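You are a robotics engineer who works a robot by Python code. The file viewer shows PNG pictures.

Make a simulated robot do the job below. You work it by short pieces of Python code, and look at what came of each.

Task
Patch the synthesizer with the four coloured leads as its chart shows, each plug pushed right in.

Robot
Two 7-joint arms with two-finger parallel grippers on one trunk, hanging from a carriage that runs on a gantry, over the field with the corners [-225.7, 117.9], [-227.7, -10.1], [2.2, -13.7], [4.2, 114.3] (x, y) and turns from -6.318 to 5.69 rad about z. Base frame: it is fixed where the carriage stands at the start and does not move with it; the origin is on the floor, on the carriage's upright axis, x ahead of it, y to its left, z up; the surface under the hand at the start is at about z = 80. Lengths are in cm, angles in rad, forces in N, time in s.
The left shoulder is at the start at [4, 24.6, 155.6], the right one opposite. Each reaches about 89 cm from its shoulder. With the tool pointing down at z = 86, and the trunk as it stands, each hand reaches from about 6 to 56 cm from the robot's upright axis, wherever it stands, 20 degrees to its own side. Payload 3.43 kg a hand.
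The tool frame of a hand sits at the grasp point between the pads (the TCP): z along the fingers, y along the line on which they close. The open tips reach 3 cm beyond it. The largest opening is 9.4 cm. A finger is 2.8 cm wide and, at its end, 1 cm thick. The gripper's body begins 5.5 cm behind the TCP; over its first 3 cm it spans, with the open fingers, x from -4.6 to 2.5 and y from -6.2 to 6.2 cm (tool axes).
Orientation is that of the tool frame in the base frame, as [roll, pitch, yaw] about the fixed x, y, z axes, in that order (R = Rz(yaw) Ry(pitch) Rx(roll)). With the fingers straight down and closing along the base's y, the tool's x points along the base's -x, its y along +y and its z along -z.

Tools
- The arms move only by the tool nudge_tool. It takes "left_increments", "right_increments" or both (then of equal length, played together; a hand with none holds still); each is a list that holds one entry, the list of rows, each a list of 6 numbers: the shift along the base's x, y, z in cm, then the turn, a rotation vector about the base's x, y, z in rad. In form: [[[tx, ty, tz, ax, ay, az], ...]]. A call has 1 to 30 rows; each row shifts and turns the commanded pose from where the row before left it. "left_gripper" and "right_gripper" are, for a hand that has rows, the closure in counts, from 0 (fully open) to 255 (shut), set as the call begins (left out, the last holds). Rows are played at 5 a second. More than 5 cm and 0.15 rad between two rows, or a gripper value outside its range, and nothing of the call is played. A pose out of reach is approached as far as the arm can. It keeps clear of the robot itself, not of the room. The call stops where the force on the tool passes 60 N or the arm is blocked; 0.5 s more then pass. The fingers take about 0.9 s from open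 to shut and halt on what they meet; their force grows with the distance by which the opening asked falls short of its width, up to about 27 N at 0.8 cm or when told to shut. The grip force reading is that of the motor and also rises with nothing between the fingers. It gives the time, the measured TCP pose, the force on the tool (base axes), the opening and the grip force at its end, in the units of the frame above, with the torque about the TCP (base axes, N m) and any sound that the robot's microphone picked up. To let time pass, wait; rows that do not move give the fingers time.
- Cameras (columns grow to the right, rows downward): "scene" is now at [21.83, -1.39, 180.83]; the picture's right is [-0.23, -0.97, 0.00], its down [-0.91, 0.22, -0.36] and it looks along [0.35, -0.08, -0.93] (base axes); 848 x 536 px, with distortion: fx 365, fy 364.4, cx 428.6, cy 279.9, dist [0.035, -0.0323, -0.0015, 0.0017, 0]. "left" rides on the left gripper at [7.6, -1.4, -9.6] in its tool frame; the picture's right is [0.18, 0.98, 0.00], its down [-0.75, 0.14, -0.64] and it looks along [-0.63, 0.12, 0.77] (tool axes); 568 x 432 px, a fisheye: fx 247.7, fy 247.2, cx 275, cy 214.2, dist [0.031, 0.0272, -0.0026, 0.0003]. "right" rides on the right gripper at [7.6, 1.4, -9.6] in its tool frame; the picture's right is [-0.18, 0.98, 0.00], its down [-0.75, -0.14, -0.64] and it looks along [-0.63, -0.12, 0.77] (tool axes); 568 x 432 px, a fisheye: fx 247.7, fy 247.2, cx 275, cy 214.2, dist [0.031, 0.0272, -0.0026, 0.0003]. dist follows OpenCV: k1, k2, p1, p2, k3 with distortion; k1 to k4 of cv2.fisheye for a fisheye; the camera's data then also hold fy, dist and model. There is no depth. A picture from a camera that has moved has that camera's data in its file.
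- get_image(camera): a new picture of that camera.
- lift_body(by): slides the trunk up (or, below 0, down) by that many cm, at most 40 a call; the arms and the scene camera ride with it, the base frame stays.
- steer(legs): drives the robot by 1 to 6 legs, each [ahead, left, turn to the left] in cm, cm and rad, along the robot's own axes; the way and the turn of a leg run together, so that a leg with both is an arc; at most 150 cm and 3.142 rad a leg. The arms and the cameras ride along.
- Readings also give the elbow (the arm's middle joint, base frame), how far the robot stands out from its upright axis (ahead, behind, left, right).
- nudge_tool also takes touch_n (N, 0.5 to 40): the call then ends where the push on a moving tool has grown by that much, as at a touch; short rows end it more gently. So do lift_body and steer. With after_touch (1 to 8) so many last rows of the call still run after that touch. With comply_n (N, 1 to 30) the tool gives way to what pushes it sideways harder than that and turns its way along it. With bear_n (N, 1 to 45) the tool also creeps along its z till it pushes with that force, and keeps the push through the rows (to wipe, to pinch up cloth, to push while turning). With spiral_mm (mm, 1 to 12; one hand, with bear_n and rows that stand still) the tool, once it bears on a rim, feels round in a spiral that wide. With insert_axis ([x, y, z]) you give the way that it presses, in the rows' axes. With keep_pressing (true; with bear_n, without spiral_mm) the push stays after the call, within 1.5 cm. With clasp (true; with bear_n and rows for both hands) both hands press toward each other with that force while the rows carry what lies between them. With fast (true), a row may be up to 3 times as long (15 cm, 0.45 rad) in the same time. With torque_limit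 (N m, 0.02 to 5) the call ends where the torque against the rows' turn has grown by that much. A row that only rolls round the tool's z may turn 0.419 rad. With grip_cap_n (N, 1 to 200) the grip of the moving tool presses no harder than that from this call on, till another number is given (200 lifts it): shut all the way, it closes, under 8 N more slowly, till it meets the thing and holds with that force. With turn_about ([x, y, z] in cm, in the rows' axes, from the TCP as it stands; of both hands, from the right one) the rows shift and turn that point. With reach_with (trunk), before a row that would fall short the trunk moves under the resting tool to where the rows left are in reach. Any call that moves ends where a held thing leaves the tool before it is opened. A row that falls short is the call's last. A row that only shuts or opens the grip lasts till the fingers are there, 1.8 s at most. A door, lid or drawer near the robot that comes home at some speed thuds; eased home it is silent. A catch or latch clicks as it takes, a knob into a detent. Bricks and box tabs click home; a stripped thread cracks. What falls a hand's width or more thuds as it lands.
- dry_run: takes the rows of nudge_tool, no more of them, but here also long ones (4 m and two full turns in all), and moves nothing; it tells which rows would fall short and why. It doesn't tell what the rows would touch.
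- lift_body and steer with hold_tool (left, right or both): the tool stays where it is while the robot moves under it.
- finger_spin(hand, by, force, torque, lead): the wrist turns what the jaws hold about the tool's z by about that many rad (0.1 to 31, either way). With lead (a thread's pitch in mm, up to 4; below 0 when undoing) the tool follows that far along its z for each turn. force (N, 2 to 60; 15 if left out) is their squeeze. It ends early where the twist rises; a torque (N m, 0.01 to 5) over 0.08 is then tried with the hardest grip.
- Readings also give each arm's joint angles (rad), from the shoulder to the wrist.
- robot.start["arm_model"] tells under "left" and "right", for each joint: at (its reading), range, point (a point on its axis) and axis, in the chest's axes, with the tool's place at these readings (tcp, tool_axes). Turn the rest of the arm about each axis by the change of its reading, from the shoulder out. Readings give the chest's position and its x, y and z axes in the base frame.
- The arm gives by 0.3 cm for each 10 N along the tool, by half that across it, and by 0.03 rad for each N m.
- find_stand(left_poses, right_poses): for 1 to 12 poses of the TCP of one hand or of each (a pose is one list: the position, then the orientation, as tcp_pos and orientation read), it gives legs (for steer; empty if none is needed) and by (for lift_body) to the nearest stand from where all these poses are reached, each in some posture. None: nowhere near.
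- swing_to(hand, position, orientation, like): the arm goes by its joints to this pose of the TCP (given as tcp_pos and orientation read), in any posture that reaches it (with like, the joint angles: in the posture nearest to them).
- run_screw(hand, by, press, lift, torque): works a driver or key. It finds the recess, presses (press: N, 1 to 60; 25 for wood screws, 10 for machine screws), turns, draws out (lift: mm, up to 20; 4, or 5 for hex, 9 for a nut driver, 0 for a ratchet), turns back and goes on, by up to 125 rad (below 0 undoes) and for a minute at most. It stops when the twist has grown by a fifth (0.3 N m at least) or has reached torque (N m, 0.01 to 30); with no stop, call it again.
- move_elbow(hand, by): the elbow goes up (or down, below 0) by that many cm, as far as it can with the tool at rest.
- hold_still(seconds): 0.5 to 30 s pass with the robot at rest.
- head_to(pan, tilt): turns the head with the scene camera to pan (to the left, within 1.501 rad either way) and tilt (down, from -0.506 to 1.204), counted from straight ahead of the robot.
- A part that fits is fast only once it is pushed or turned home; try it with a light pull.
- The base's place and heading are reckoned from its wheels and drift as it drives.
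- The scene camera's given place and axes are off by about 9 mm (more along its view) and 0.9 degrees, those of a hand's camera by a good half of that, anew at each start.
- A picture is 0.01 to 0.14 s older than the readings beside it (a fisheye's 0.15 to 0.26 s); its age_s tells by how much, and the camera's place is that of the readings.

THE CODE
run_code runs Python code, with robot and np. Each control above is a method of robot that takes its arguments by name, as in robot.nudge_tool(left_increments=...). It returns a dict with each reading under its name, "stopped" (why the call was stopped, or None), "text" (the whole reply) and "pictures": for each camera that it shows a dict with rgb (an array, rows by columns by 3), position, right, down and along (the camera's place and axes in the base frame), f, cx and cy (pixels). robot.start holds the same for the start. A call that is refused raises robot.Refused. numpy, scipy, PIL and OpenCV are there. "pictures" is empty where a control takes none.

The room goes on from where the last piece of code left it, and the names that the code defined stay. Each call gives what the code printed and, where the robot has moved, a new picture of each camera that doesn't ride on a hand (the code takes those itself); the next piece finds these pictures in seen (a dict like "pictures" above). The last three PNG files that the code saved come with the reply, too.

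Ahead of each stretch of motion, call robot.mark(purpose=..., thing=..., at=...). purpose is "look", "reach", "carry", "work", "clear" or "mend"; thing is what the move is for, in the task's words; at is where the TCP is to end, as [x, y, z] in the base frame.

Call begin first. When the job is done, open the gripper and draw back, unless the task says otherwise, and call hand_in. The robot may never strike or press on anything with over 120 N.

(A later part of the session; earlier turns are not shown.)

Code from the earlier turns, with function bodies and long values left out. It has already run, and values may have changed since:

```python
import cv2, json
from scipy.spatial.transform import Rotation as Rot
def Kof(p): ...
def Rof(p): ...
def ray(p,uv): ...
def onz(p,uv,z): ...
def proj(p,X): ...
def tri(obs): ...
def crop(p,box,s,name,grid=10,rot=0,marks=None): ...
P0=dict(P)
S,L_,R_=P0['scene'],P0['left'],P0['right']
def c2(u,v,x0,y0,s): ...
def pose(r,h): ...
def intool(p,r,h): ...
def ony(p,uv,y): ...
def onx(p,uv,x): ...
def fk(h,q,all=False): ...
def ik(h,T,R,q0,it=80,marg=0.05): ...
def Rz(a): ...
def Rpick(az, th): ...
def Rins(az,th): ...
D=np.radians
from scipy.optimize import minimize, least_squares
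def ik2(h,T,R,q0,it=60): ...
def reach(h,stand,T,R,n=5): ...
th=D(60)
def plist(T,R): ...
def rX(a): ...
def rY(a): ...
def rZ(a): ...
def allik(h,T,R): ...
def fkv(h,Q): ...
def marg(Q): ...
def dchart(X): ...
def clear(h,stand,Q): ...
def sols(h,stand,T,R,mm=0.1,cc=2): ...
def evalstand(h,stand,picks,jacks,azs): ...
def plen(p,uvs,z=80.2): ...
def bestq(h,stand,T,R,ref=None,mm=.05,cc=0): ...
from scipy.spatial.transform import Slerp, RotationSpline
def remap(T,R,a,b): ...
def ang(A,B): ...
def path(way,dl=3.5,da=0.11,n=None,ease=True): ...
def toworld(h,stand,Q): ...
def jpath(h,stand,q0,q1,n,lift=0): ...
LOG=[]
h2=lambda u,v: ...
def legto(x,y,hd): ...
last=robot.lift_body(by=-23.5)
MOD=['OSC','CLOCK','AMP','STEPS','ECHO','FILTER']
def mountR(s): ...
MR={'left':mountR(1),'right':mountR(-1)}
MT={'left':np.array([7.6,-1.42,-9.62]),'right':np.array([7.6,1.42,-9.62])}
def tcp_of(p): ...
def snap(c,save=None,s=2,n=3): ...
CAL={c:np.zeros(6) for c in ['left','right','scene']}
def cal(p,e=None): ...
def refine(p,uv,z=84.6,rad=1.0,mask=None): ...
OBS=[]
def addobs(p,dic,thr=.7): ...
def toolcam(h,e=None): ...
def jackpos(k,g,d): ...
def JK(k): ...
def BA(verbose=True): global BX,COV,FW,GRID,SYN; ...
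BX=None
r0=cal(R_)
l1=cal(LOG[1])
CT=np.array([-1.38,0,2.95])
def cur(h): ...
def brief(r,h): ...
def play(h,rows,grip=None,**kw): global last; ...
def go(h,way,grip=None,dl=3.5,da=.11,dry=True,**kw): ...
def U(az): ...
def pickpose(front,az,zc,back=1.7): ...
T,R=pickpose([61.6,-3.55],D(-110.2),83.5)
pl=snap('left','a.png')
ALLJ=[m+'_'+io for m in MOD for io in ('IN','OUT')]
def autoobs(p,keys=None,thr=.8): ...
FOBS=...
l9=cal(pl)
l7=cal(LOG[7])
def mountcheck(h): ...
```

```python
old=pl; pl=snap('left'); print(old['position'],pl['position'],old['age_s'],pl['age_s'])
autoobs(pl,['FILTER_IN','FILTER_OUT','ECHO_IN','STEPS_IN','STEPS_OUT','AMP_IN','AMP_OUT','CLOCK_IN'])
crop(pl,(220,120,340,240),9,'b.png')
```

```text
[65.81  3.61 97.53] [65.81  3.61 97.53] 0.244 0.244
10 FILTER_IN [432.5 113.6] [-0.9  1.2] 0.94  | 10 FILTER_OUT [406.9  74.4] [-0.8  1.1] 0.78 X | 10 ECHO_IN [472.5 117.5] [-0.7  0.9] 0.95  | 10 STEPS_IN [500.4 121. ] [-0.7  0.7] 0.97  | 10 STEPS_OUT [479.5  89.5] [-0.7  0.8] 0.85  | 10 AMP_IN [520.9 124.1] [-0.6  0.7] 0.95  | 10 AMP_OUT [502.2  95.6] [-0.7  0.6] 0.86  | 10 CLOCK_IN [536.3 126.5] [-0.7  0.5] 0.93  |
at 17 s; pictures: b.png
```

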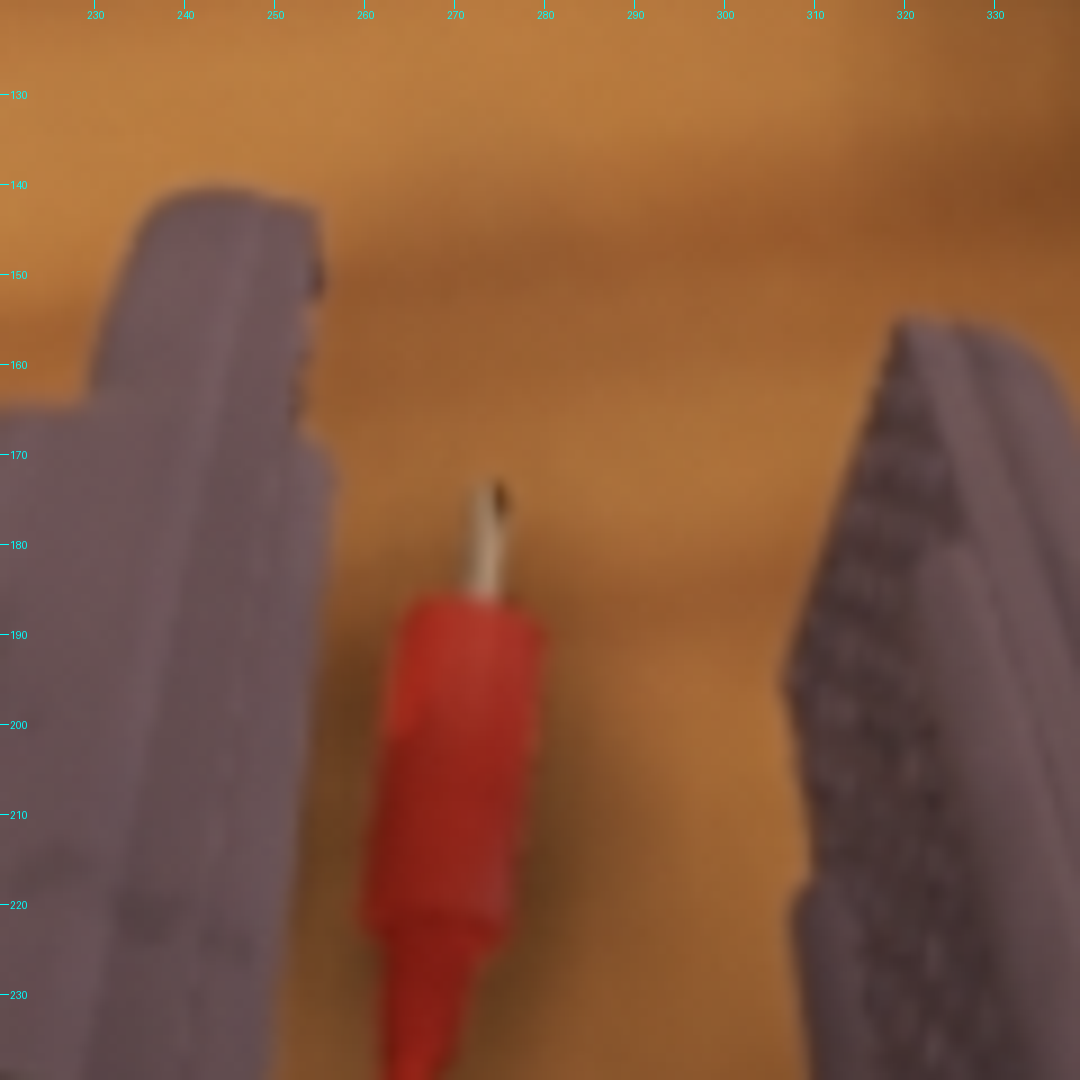

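```python
OBS[:]=[o for o in OBS if o[0]['id']!=9]
def fuse(p):
    if p['cam']=='scene' or p.get('fused'): return p
    h=p['cam']; T1,R1=tcp_of(p); T2,R2=pose(p['r'],h)
    R3=np.array(p['r']['chest axes']).T@fkv(h,np.array(p['r'][h+'_joint angles']))[1][0]
    R=Rot.from_matrix([R1,R2,R3]).mean().as_matrix(); T=(T1+T2)/2
    p['position']=T+R@MT[h]; p['right'],p['down'],p['along']=(R@MR[h]).T; p['fused']=True; return p
for p in LOG+list(P0.values()): fuse(p)
_snap=snap
def snap(*a,**k): return fuse(_snap(*a,**k))
def cur(h):
    p=robot.get_image(camera=h)['pictures'][h]; p['cam']=h; p['r']=last; return tcp_of(fuse(p))
def BA(verbose=True):
    global GRID,SYN,FW,BX,COV
    ns=max(p['stand'] for p,_,_ in OBS)+1
    x0=np.r_[np.zeros(18),84.6,6.8,4.9,1.25,3.0,0,np.tile([31,-8.3,-.016],ns)]
    if BX is not None: x0[:len(BX)]=BX
    grp={}
    for p,k,u in OBS: grp.setdefault(p['id'],(p,[],[])); grp[p['id']][1].append(k); grp[p['id']][2].append(u)
    n0=len(x0); x0=np.r_[x0,np.zeros(6*len(grp))]
    def res(x,rep=False):
        E=dict(left=x[:6],right=x[6:12],scene=x[12:18]); g=x[18:21]; out=[]
        for j,(i,(p,ks,us)) in enumerate(grp.items()):
            d=x[24+3*p['stand']:27+3*p['stand']]; dp=x[n0+6*j:n0+6*j+3]; dr=x[n0+6*j+3:n0+6*j+6]
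            e=(proj(cal(p,E[p['cam']]+np.r_[0,0,0,dr]),np.array([jackpos(k,g,d) for k in ks])+dp)-np.array(us)).reshape(-1,2); out+= [e.ravel()/.15,dp/.09,dr/.0015]
            if rep: print(i,p['cam'],len(ks),dp.round(2),e.std(0).round(2),end=' | ')
        for h,y,sx,u in FOBS:
            e=proj(toolcam(h,E[h]),[sx*x[21],y+np.sign(y)*x[23],x[22]])-u; out.append(e/.5)
            if rep: print(h,y,sx,e.round(1),end=' | ')
        for c in E: out.append(E[c]/(np.r_[[.35]*3,[.006]*3]*(1.8 if c=='scene' else 1)))
        out.append([(x[22]-3)/.05,(x[21]-1.38)/.05,(x[23]-.1)/.1])
        return np.concatenate(out)
    o=least_squares(res,x0,loss='soft_l1',f_scale=2.5,x_scale='jac'); x=o.x; BX=x[:n0]; COV=np.linalg.pinv(o.jac.T@o.jac); sd=np.sqrt(np.diag(COV))
    CAL.update(left=x[:6],right=x[6:12],scene=x[12:18]); GRID=x[18:21]; FW=x[21:24]; SYN=x[24:n0].reshape(-1,3)
    if verbose: res(x,True); print('\nsd',sd[:n0])
    print(CAL,'\ngrid',GRID,'finger',FW,'syn',SYN.round(3).tolist())
BA()
l9=cal(pl); l7=cal(LOG[7])
print(tri([(l9,c2(478,622,220,120,9)),(l7,h2(510,478)),(cal(R_),c2(604,672,190,0,5))]))
f=onz(l9,c2(476,625,220,120,9),80.6); e=onz(l9,c2(434,925,220,120,9),80.6); t=onz(l9,c2(493,478,220,120,9),80.6); az=np.arctan2(*(t-e)[1::-1]); print(f,e,np.degrees(az),np.linalg.norm(f-e),np.linalg.norm(t-f))
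CT=np.array([-1.39,0,3.0])
T,R=pickpose(f,az,80.9,1.75)
rows=path([cur('left'),(T,R)],n=5,ease=False).tolist()+[[0,0,-.1,0,0,0]]*14
play('left',rows,touch_n=3)
pl=snap('left'); T,R=tcp_of(pl); print('corner',T+R@CT)
crop(pl,(220,110,340,230),9,'b.png')
```

```text
sscene scene 12 [ 0.01 -0.01  0.01] [0.04 0.03] | sleft left 8 [ 0.02 -0.02 -0.02] [0.03 0.03] | sright right 2 [-0.03  0.03  0.01] [0.02 0.02] | 7 left 11 [-0.01  0.    0.11] [0.03 0.04] | 6 right 8 [ 0.   -0.01 -0.02] [0.04 0.06] | 4 left 7 [-0.03 -0.07  0.03] [0.04 0.06] | 3 right 6 [0.03 0.04 0.01] [0.03 0.04] | 8 scene 12 [-0.03  0.02  0.01] [0.05 0.03] | 10 left 7 [ 0.04  0.02 -0.14] [0.04 0.05] | left 4.7 1 [-0.5 -0.1] | left 4.7 -1 [-0.2  0. ] | left -4.7 1 [-0.2  0.1] | left -4.7 -1 [-0.1  0.3] | right -4.7 1 [ 0.  -0.6] | right -4.7 -1 [0.1 0.2] | right 4.7 1 [-0.3 -0. ] | right 4.7 -1 [0.3 0.4] | left 1.66 1 [ 0.4 -0.1] | left 1.66 -1 [ 0.5 -1. ] | left -1.66 1 [0.  0.5] | 
sd [0.023 0.043 0.081 0.002 0.001 0.002 0.037 0.045 0.085 0.002 0.002 0.002 0.403 0.281 0.181 0.003 0.005 0.003 0.07  0.011 0.011 0.013 0.048 0.022
 0.085 0.086 0.002 0.057 0.069 0.002]
{'left': array([-0.432,  0.352,  0.865,  0.003,  0.001, -0.007]), 'right': array([ 0.424,  0.085, -0.482, -0.003,  0.001, -0.002]), 'scene': array([-0.11 , -0.609,  1.052,  0.002, -0.006,  0.008])} 
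grid [85.447  6.612  4.809] finger [1.372 2.976 0.108] syn [[30.828, -8.327, -0.016], [30.89, -8.253, -0.016]]
(array([61.56 , -3.409, 80.396]), [0.03, 0.06, 0.04])
[61.652 -3.27  80.6  ] [62.588 -0.893 80.6  ] -111.04526694215564 2.5540454220936994 1.3685246373590318
t 20.3 stopped stopped in row 15 (left hand): the force on the tool changed by as much as was asked; the commanded pose now lies on the row's line, as far along as the tool got | {'tcp_pos': [62.77, 0.07, 82.74], 'orientation': [3.137, -1.04, -1.936], 'wrist_force': [0.1, 0.0, -0.2], 'wrist_torque': [-0.02, 0.01, 0.02], 'opening': 3.33, 'grasp_force': 0.1, 'joint angles': [-0.314, 1.293, -0.581, 1.358, 0.112, 0.679, -2.229], 'elbow': [57.0, 34.28, 120.98]} chest [2.09, 19.7, 132.2]
   >> stopped in row 15 (left hand): the force on the tool changed by as much as was asked; the commanded pose now lies on the row's line, as far along as the tool got
corner [62.183 -1.689 80.062]
at 20 s; pictures: scene, b.png
```

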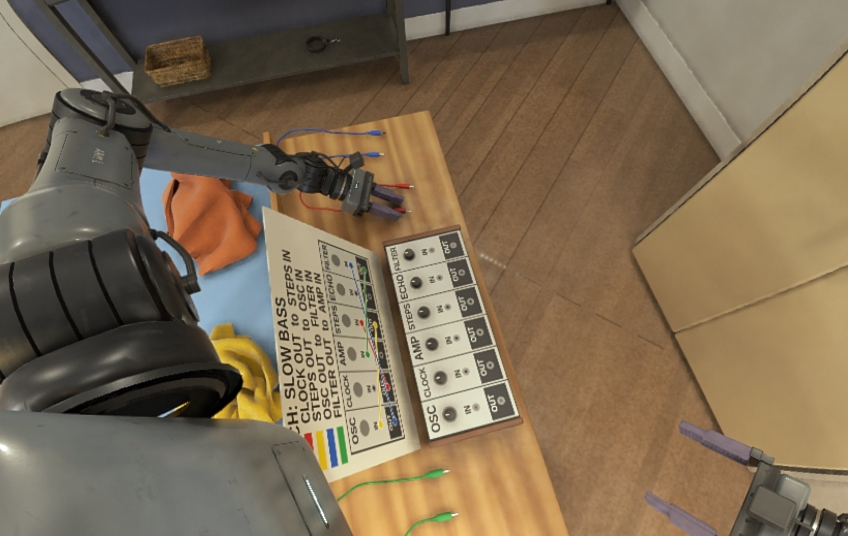

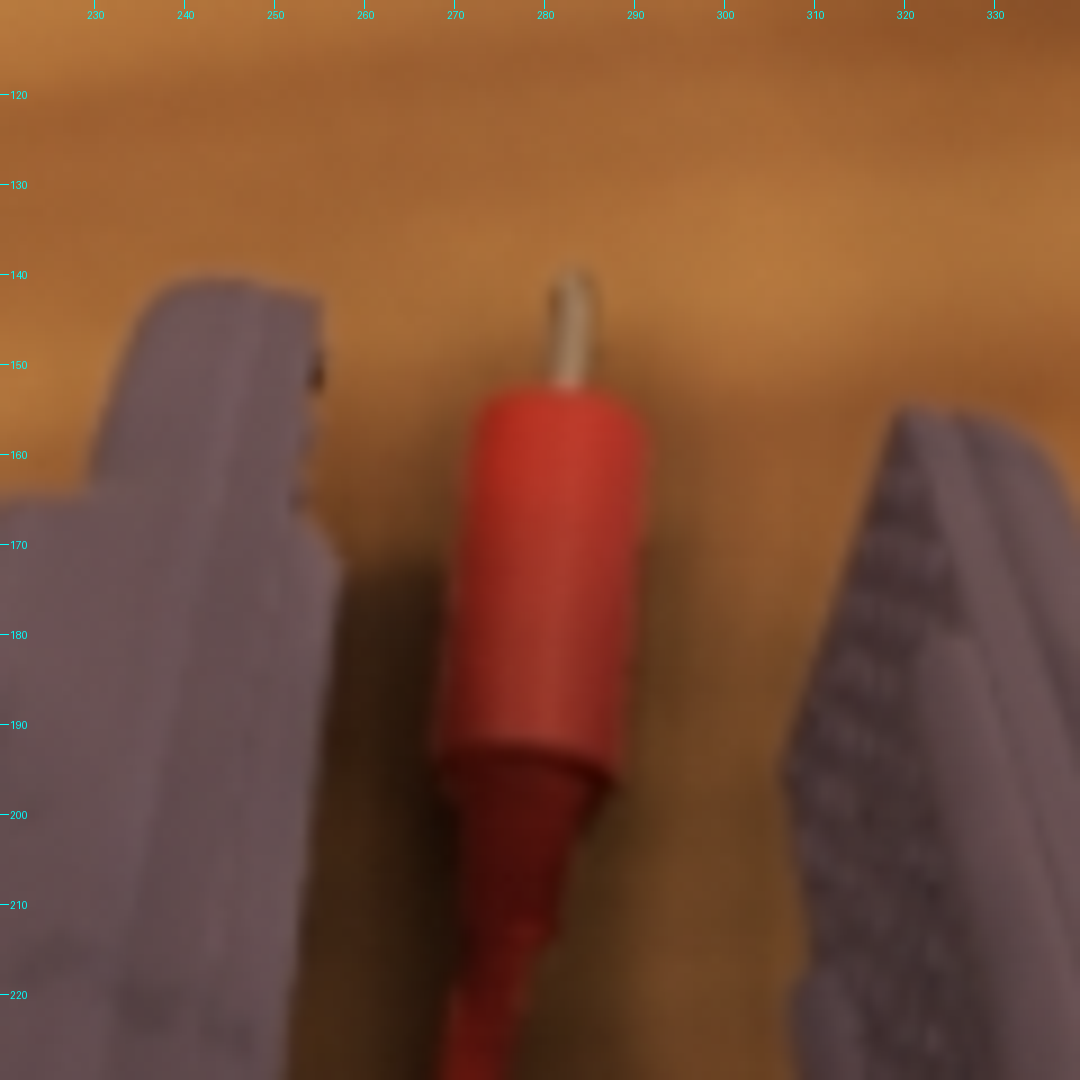

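```python
ZT=80.03; RB=.6
lc=cal(pl); T,R=tcp_of(pl); C=T+R@CT; u=U(az); w=np.array([u[1],-u[0],0])
for nm,uv in dict(tip=(574,266),front=(565,418),rear=(528,782),fl=(476,412),fr=(652,432),rl=(437,775),rr=(620,790),sr=(503,940)).items():
    X=onz(lc,c2(*uv,220,110,9),C[2]+.57); print(nm,round((X-C)@u,2),round((X-C)@R[:,1],2),R.T@(X-T))
pgrip0=pl
play('left',[[0,0,0,0,0,0]],grip=255)
pl=snap('left'); crop(pl,(220,110,340,230),9,'b.png')
```

```text
tip 3.35 -0.06 [ 0.798 -0.062  5.6  ]
front 2.05 -0.01 [ 0.14  -0.015  4.48 ]
rear -0.68 -0.01 [-1.243 -0.009  2.124]
fl 1.97 -0.62 [ 0.101 -0.619  4.411]
fr 2.06 0.59 [0.146 0.59  4.494]
rl -0.73 -0.58 [-1.268 -0.581  2.079]
rr -0.64 0.58 [-1.221  0.576  2.165]
sr -1.75 -0.06 [-1.783 -0.061  1.204]
t 21.0 stopped None | {'tcp_pos': [62.86, -0.03, 82.78], 'orientation': [3.137, -1.04, -1.936], 'wrist_force': [0.5, -0.1, 0.2], 'mean force': [0.18, -0.13, -0.12], 'wrist_torque': [0.01, -0.02, -0.04], 'opening': 1.05, 'grasp_force': 26.9, 'joint angles': [-0.311, 1.292, -0.581, 1.358, 0.108, 0.677, -2.231], 'elbow': [57.0, 34.28, 120.98]} chest [2.09, 19.7, 132.21]
at 21 s; pictures: scene, b.png
```

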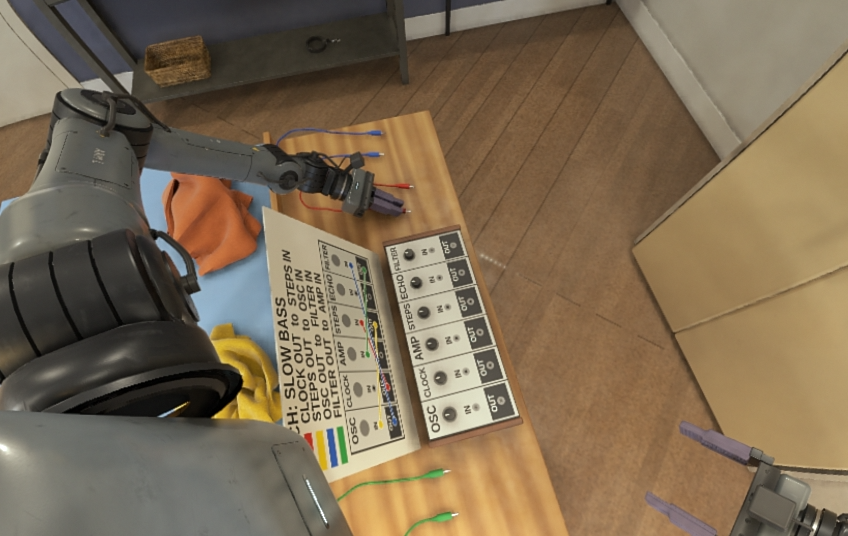

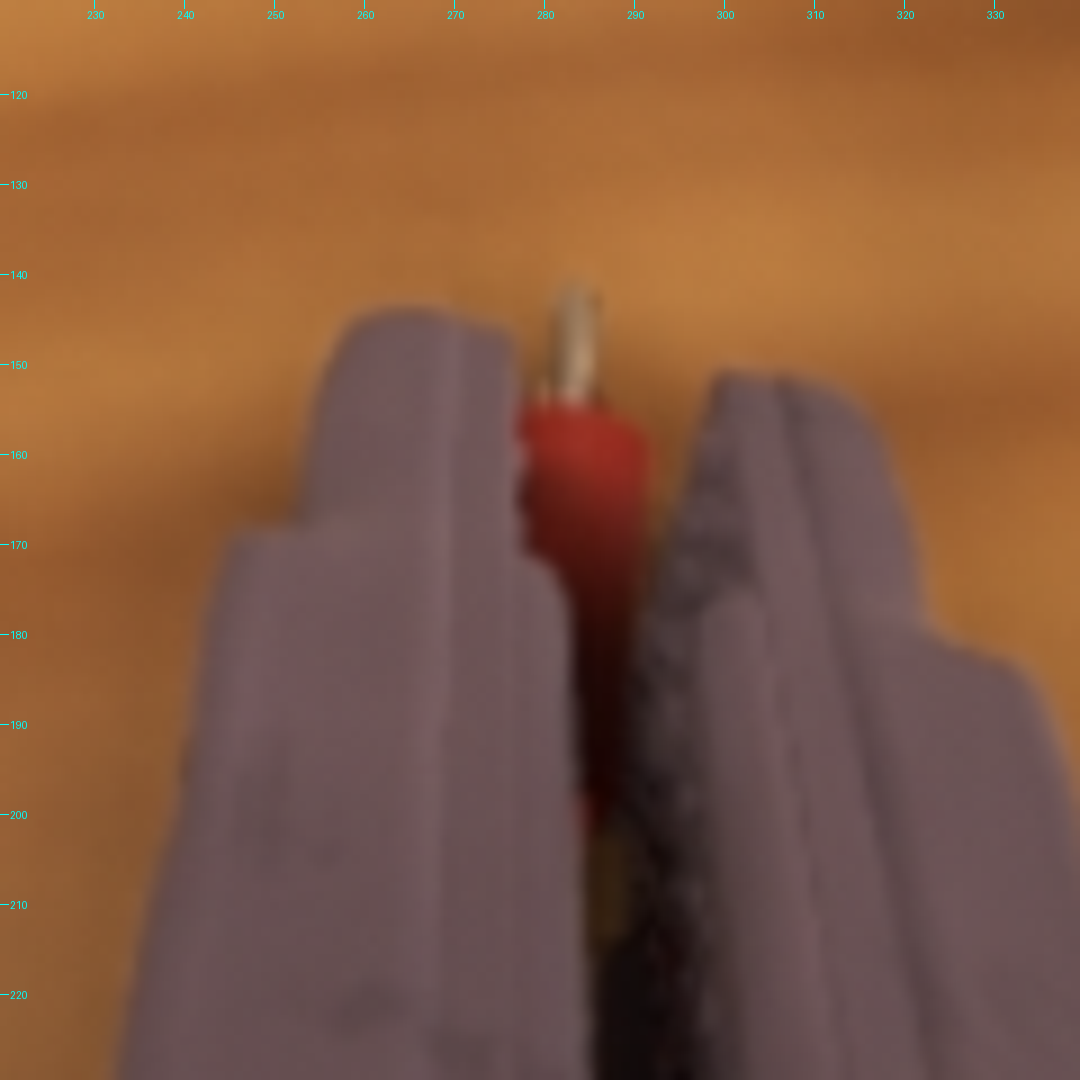

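```python
def shift(a,b,box):
    x0,y0,x1,y1=box; A=a['rgb'][y0:y1,x0:x1].astype(np.float32).mean(2); B=b['rgb'][y0:y1,x0:x1].astype(np.float32).mean(2)
    M=np.eye(2,3,dtype=np.float32); c,M=cv2.findTransformECC(A,B,M,cv2.MOTION_TRANSLATION); return M[:,2],c
u2=proj(cal(pl),[68.5,-5.5,80.6]).astype(int); print(u2,shift(pgrip0,pl,(u2[0]-25,u2[1]-30,u2[0]+20,u2[1]+25)))
AX=np.array([np.cos(th),0,np.sin(th)]); UP=np.array([np.sin(th),0,-np.cos(th)])
def inhand(h,uv,hh=.55):
    c=toolcam(h); d=ray(c,uv); o=c['position']; return o+d*((CT-o)@UP+hh)/(d@UP)
tipT=inhand('left',c2(579,281,220,110,9),.5); print(tipT,(tipT-CT)@AX)
def mix(A,B,f): return Slerp([0,1],Rot.from_matrix([A,B]))(f).as_matrix()
def standnow():
    c=last['chest position']; a=last['chest axes'][0]; return (c[0],c[1],np.arctan2(a[1],a[0]),c[2])
def simrows(h,rows):
    st=standnow(); Rc=Rz(st[2]); T,R=cur(h); q=np.array(last[h+'_joint angles']); out=[]
    for r_ in rows:
        T=T+r_[:3]; R=Rot.from_rotvec(r_[3:]).as_matrix()@R
        q,e=ik(h,Rc.T@(T-[st[0],st[1],st[3]]),Rc.T@R,q,marg=.02); out.append(np.r_[q,e,clear(h,st,q[None]),toworld(h,st,q)[0][0,1]])
    return np.array(out)
T0,R0=cur('left'); tip0=T0+R0@tipT; RI=Rins(D(-30),th); J=JK('STEPS_IN'); print(J,tip0)
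def bytip(p,R): return (np.array(p,float)-R@tipT,R)
way=[bytip(tip0+[-1,-.5,7],mix(R0,RI,.15)),bytip([47,-6.5,93],mix(R0,RI,.7)),bytip(J+[0,0,5],RI),bytip(J+[0,0,1.2],RI)]
rows=path([cur('left')]+way); print(len(rows)); print(simrows('left',rows)[::3].round(2))
print(robot.dry_run(left_increments=[rows.tolist()])['text'])
```

```text
[162 150] (array([-0.105,  1.327], dtype=float32), 0.9720879602673655)
[ 0.69  -0.003  5.603] 3.2944496213890258
[34.233 -5.901 85.447] [60.989 -4.81  80.567]
23
[[ -0.36   1.34  -0.55   1.42   0.13   0.63  -2.17   0.     6.57  57.53  34.39 122.65]
 [ -0.57   1.77  -0.55   1.75   0.35   0.33  -1.67   0.     7.78  60.15  29.27 134.99]
 [ -0.5    1.97  -0.54   1.94   0.16   0.17  -1.34   0.     9.81  59.45  25.8  141.28]
 [ -0.52   2.1   -0.36   2.05  -0.11   0.13  -0.97   0.    13.18  58.31  22.77 144.84]
 [ -0.63   2.22  -0.12   2.09  -0.33   0.2   -0.58   0.    17.56  57.14  18.37 146.57]
 [ -0.79   2.33   0.1    2.07  -0.45   0.33  -0.21   0.    20.88  55.68  13.11 146.72]
 [ -0.98   2.45   0.32   2.03  -0.48   0.46   0.16   0.    19.56  53.9    7.34 144.73]
 [ -1.13   2.55   0.33   1.92  -0.38   0.56   0.34   0.01  18.72  52.44   3.38 141.69]]
every row is in reach
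at 21 s; pictures: scene
```

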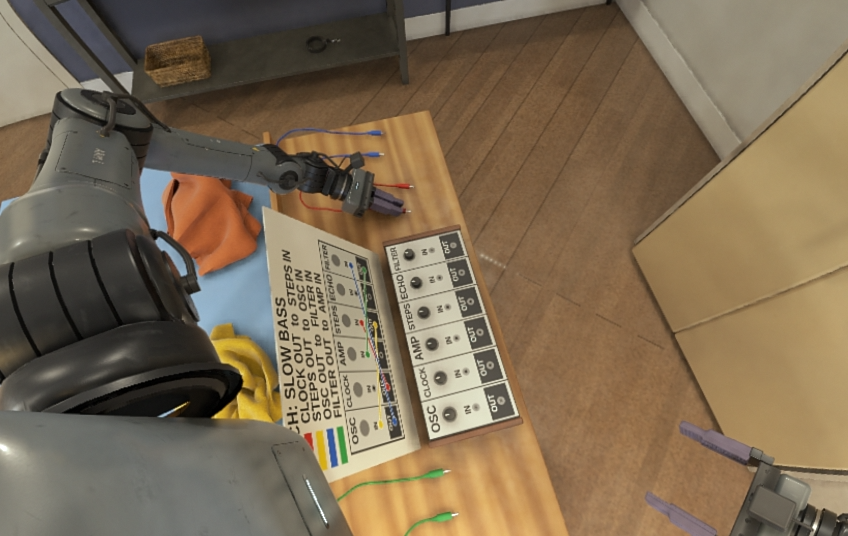

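```python
tipT=inhand('left',c2(579,281,220,110,9),.55)
def Rat(az,t): return Rpick(D(az),D(t))
for azI in [-30,-15]:
  RI=Rins(D(azI),th)
  for way in ([bytip(tip0+[-1,-2,4],Rat(-100,52)),bytip([54,-9,89.5],Rat(-70,15)),bytip([44,-8,90.5],Rat(-45,-18)),bytip(J+[0,0,4],RI),bytip(J+[0,0,1.2],RI)],
            [bytip(tip0+[0,-2,3.5],Rat(-108,48)),bytip([55,-10,89],Rat(-90,5)),bytip([44,-8,90.5],Rat(-55,-24)),bytip(J+[0,0,4],RI),bytip(J+[0,0,1.2],RI)]):
    rows=path([cur('left')]+way); print(len(rows)); print(simrows('left',rows)[::4].round(2))
    print(robot.dry_run(left_increments=[rows.tolist()[:28]+[[0,0,-3,0,0,0]]])['text'])
```

```text
24
[[ -0.36   1.33  -0.56   1.42   0.14   0.6   -2.18   0.     6.18  57.36  34.48 122.22]
 [ -0.52   1.68  -0.47   1.87   0.17   0.02  -1.78   0.     4.83  59.99  30.69 132.78]
 [ -0.74   1.7    0.12   2.05  -0.51  -0.29  -1.32   0.    11.65  60.32  28.78 133.6 ]
 [ -0.97   2.12   0.38   2.03  -0.74  -0.11  -0.64   0.    19.36  58.92  16.1  140.34]
 [ -1.09   2.3    0.52   1.89  -0.87   0.27  -0.3    0.    21.09  56.68   9.88 140.82]
 [ -1.13   2.44   0.49   1.91  -0.67   0.52   0.14   0.    19.71  54.33   5.76 141.12]]
every row is in reach
25
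[[ -0.32   1.34  -0.57   1.41   0.1    0.62  -2.2    0.     6.43  57.54  34.15 122.41]
 [ -0.26   1.58  -0.46   1.76  -0.28   0.16  -1.96   0.     9.51  59.68  31.79 130.3 ]
 [  0.27   1.22  -0.39   1.8   -1.26  -0.3   -1.71   0.     9.42  58.5   27.42 120.67]
 [  1.2    1.14  -1.41   1.74  -1.45  -0.14  -1.15   0.    14.94  59.69  17.37 126.45]
 [  1.52   0.95  -1.84   1.65  -1.44   0.19  -0.74   0.    18.71  58.09  10.49 130.31]
 [  1.48   0.91  -1.82   1.74  -1.37   0.35  -0.26   0.    18.27  57.56   9.46 129.29]
 [  1.35   0.94  -1.79   1.79  -1.21   0.31  -0.02   0.    16.06  57.8   10.89 126.56]]
every row is in reach
26
[[ -0.36   1.33  -0.56   1.42   0.14   0.6   -2.18   0.     6.18  57.37  34.48 122.24]
 [ -0.52   1.68  -0.47   1.88   0.17   0.01  -1.77   0.     4.86  60.    30.63 132.88]
 [ -0.76   1.71   0.15   2.05  -0.52  -0.29  -1.3    0.    11.87  60.36  28.45 133.78]
 [ -0.98   2.13   0.39   2.03  -0.75  -0.1   -0.62   0.    19.63  58.85  15.82 140.34]
 [ -1.1    2.31   0.54   1.89  -0.87   0.29  -0.28   0.    21.    56.55   9.54 140.7 ]
 [ -1.13   2.36   0.53   1.91  -0.74   0.48   0.12   0.    20.51  55.76   7.84 140.47]
 [ -1.13   2.41   0.35   1.97  -0.37   0.46   0.51   0.    20.16  55.15   6.81 140.57]]
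every row is in reach
28
[[ -0.32   1.34  -0.57   1.41   0.1    0.62  -2.2    0.     6.43  57.53  34.16 122.39]
 [ -0.27   1.58  -0.46   1.76  -0.26   0.16  -1.96   0.     9.42  59.68  31.8  130.31]
 [  0.25   1.23  -0.39   1.8   -1.23  -0.29  -1.73   0.     9.67  58.56  27.8  120.96]
 [  1.16   1.14  -1.37   1.74  -1.45  -0.16  -1.17   0.    14.6   59.7   17.75 126.11]
 [  1.51   0.96  -1.82   1.66  -1.44   0.17  -0.75   0.    18.6   58.21  10.8  130.13]
 [  1.5    0.91  -1.84   1.68  -1.39   0.35  -0.35   0.    18.53  57.62   9.49 129.8 ]
 [  1.38   1.04  -1.75   1.9   -1.21   0.3    0.13   0.    16.57  59.08  13.87 128.02]]
every row is in reach
at 21 s; pictures: scene
```

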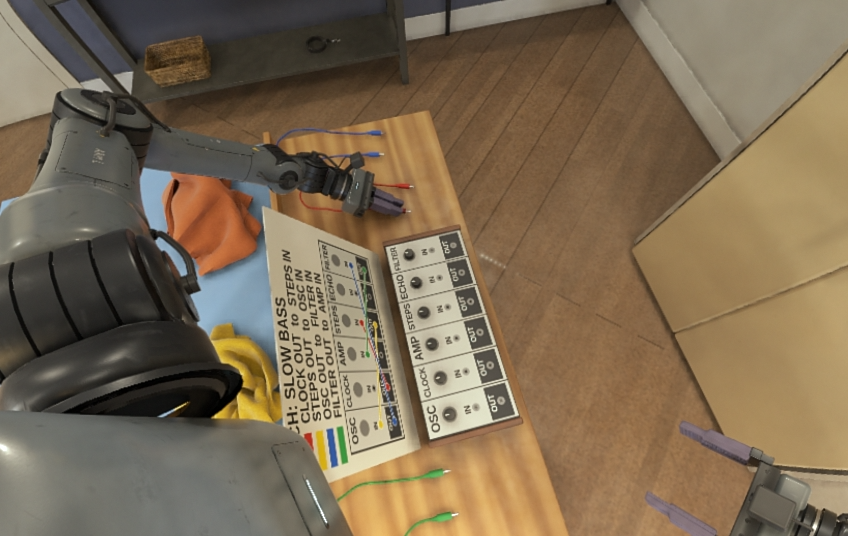

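```python
Z6=[0,0,0,0,0,0]
def go(h,way,grip=None,dl=3.5,da=.12,dry=True,settle=1,**kw):
    c=cur(h); rows=path([c]+list(way),dl,da)
    if len(rows)>30-settle:
        r2=path([c]+list(way),dl,da,n=30-settle)
        if np.linalg.norm(r2[:,:3],axis=1).max()<4.95 and np.linalg.norm(r2[:,3:],axis=1).max()<.148: rows=r2
    rows=np.array(rows.tolist()+[Z6]*settle)
    assert len(rows)<=30,len(rows)
    if dry:
        t=robot.dry_run(**{h+'_increments':[rows.tolist()]})['text']
        if not t.startswith('every row'): print('DRY:',t); raise RuntimeError('not in reach')
    return play(h,rows,grip,**kw)
RI=Rins(D(-30),th)
way=[bytip(tip0+[0,-2,3.5],Rat(-108,48)),bytip([55,-10,89],Rat(-90,5)),bytip([44,-8,90.5],Rat(-55,-24)),bytip(J+[0,0,4],RI),bytip(J+[0,0,1.2],RI)]
robot.mark(purpose='carry',thing='red lead, first plug to STEPS IN',at=way[-1][0].tolist())
pgrip=pl
go('left',way)
pl=snap('left','a.png'); pr=snap('right'); ps=snap('scene')
crop(pl,(220,90,340,210),9,'b.png',marks=[proj(cal(pl),J),proj(toolcam('left'),tipT)])
u=proj(cal(pr),J).astype(int); T,R=tcp_of(pl); print(T+R@tipT-J)
crop(pr,(u[0]-45,u[1]-25,u[0]+45,u[1]+65),12,'c.png',marks=proj(cal(pr),[J,T+R@tipT,T+R@(tipT-4.1*AX)]))
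```

```text
t 26.1 stopped None | {'tcp_pos': [36.01, -6.74, 91.65], 'orientation': [-3.139, 0.522, -0.525], 'wrist_force': [-0.2, 0.0, -0.1], 'wrist_torque': [-0.01, 0.0, 0.02], 'opening': 1.05, 'grasp_force': 26.9, 'joint angles': [1.452, 0.927, -1.943, 1.81, -1.127, 0.346, 0.014], 'elbow': [57.83, 10.19, 128.37]} chest [2.07, 19.69, 132.18]
[0.045 0.198 1.126]
at 26 s; pictures: scene, a.png, b.png, c.png
```

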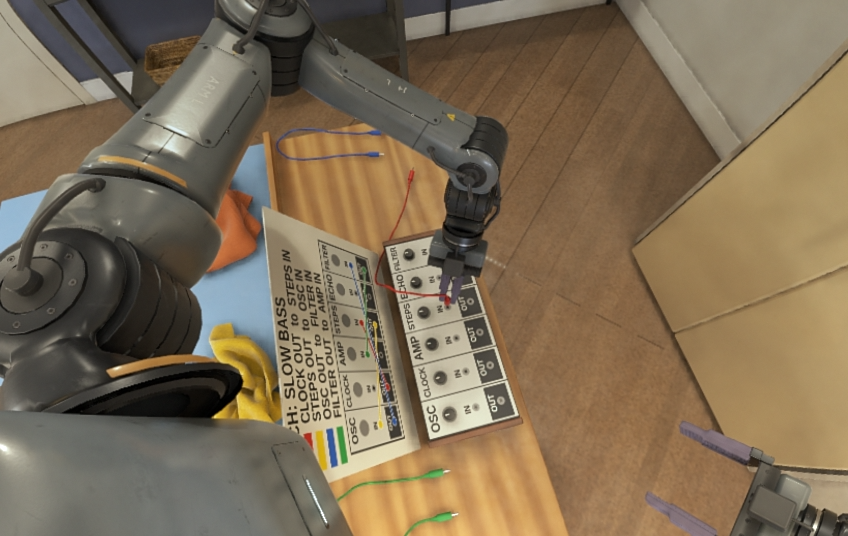

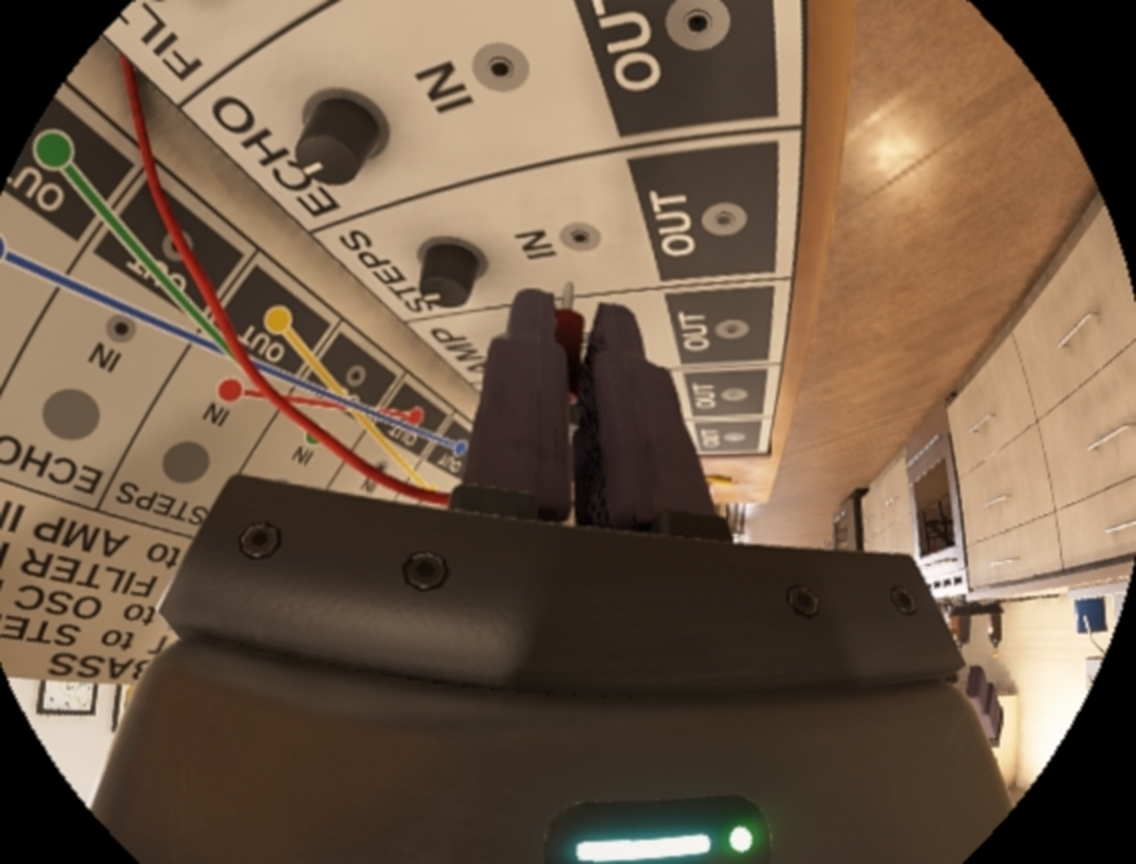

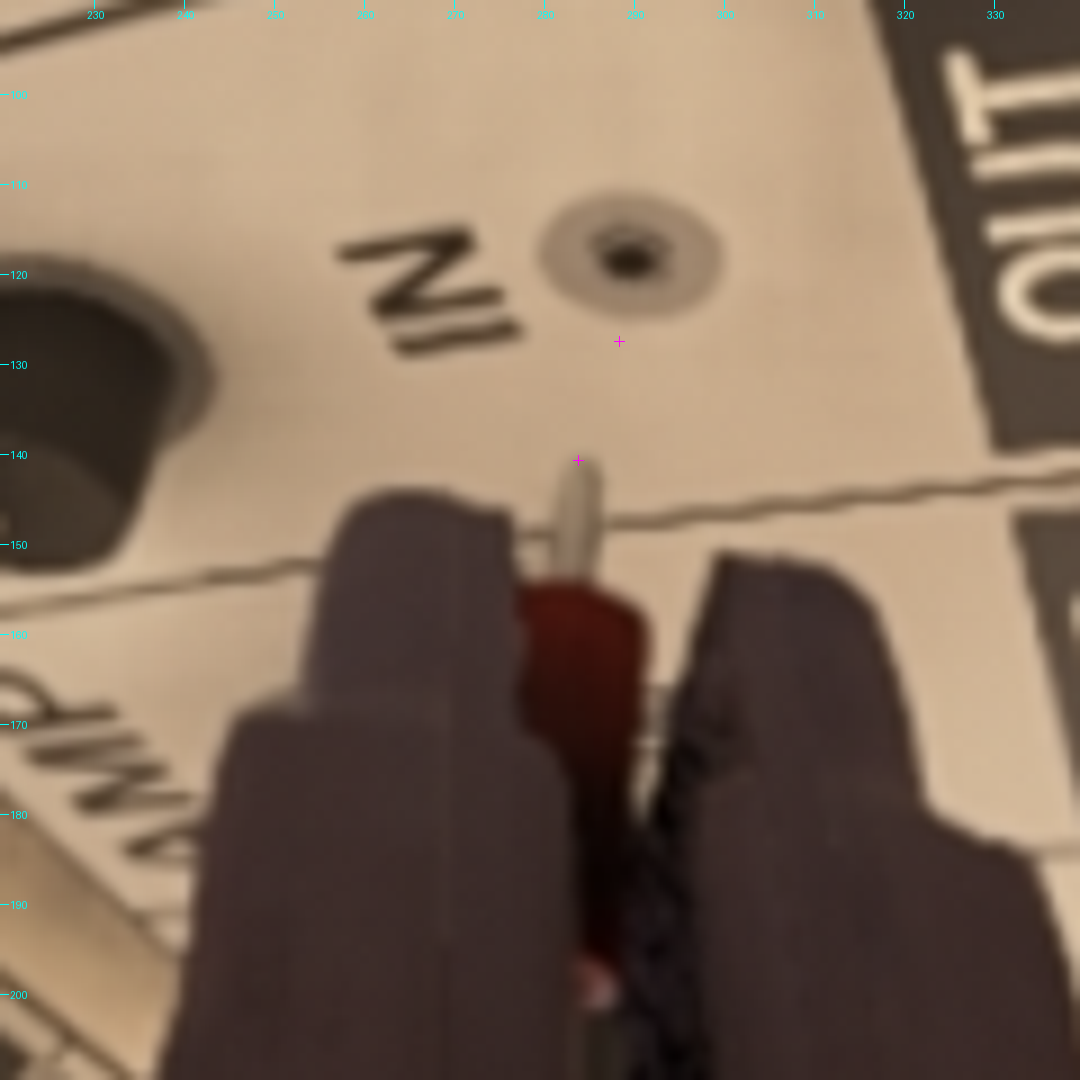

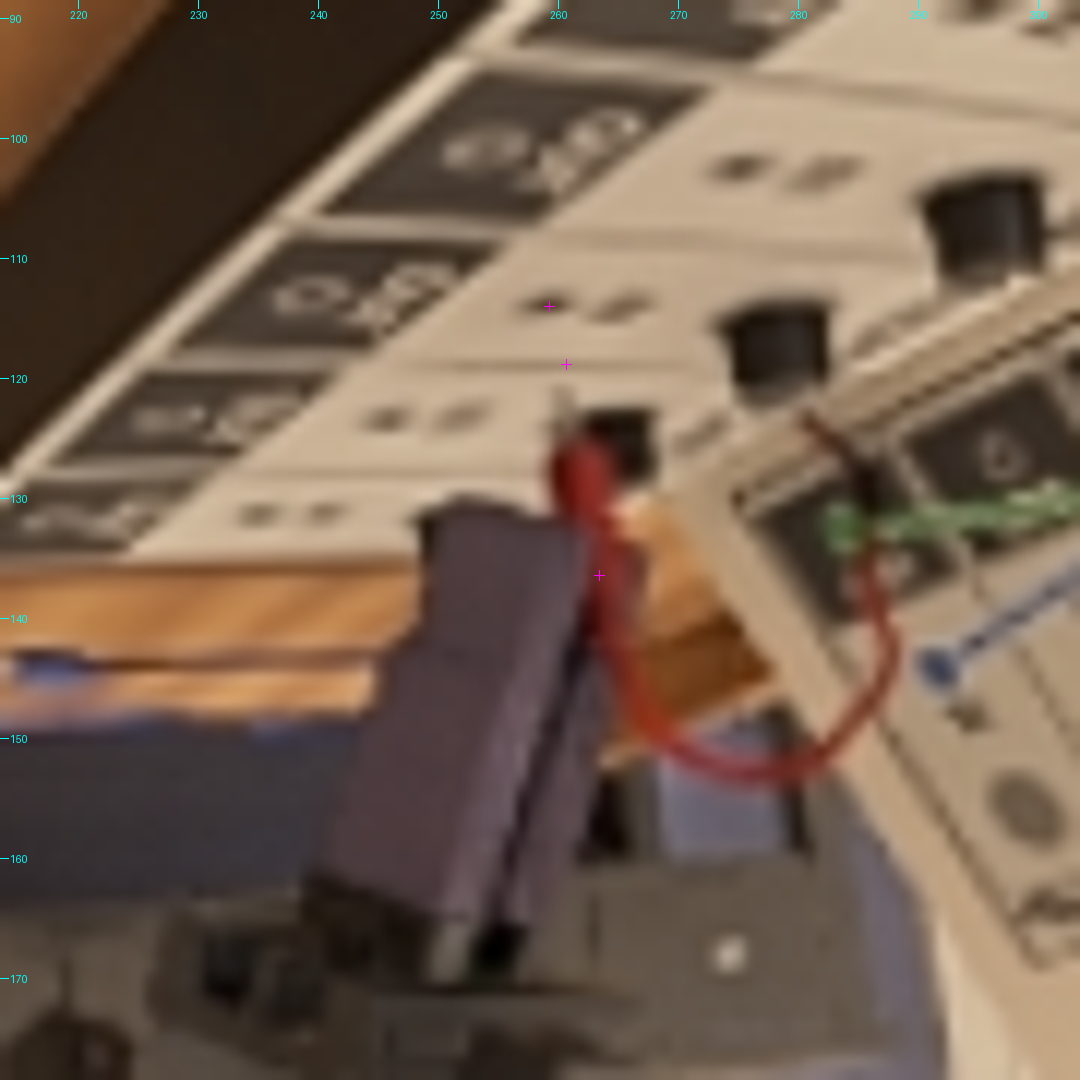

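```python
old=pl
last=robot.hold_still(seconds=0.5); brief(last,'left')
pl=snap('left'); pr=snap('right'); print(old['position'],pl['position'],shift(old,pl,(250,95,320,130)))
addobs(pl,{k:h2(*v) for k,v in dict(STEPS_IN=(580,236),STEPS_OUT=(724,219),ECHO_IN=(500,67),AMP_OUT=(731,329),CLOCK_OUT=(734,394),OSC_OUT=(735,437)).items()})
crop(pl,(220,0,380,170),7,'b.png',marks=[o[2] for o in OBS if o[0] is pl]+[proj(toolcam('left'),tipT)])
```

```text
t 26.6 stopped None | {'tcp_pos': [36.05, -6.71, 91.68], 'orientation': [-3.139, 0.522, -0.526], 'wrist_force': [-0.5, 0.4, 0.3], 'mean force': [-0.15, 0.03, -0.17], 'wrist_torque': [0.01, 0.0, 0.02], 'opening': 1.05, 'grasp_force': 27.1, 'joint angles': [1.452, 0.929, -1.943, 1.812, -1.127, 0.346, 0.014], 'elbow': [57.88, 10.11, 128.4]} chest [2.09, 19.7, 132.18]
[ 46.664 -11.322  96.288] [ 46.704 -11.295  96.315] (array([-1.131,  9.897], dtype=float32), 0.9660310406957234)
16 STEPS_IN [289.7 111.7] [ 0.2 -5.8] 0.15 X | 16 STEPS_OUT [363.1 119.4] [ 1.6 10.4] 0.92 X | 16 ECHO_IN [246.6  42.7] [-2.9  9.7] 0.92 X | 16 AMP_OUT [366.7 157.7] [ 1.7 -6.3] 0.48 X | 16 CLOCK_OUT [368.8 196.6] [2.3 0.1] 0.14 X | 16 OSC_OUT [368.8 220. ] [1.8 2. ] 0.24 X |
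at 27 s; pictures: scene, b.png
```

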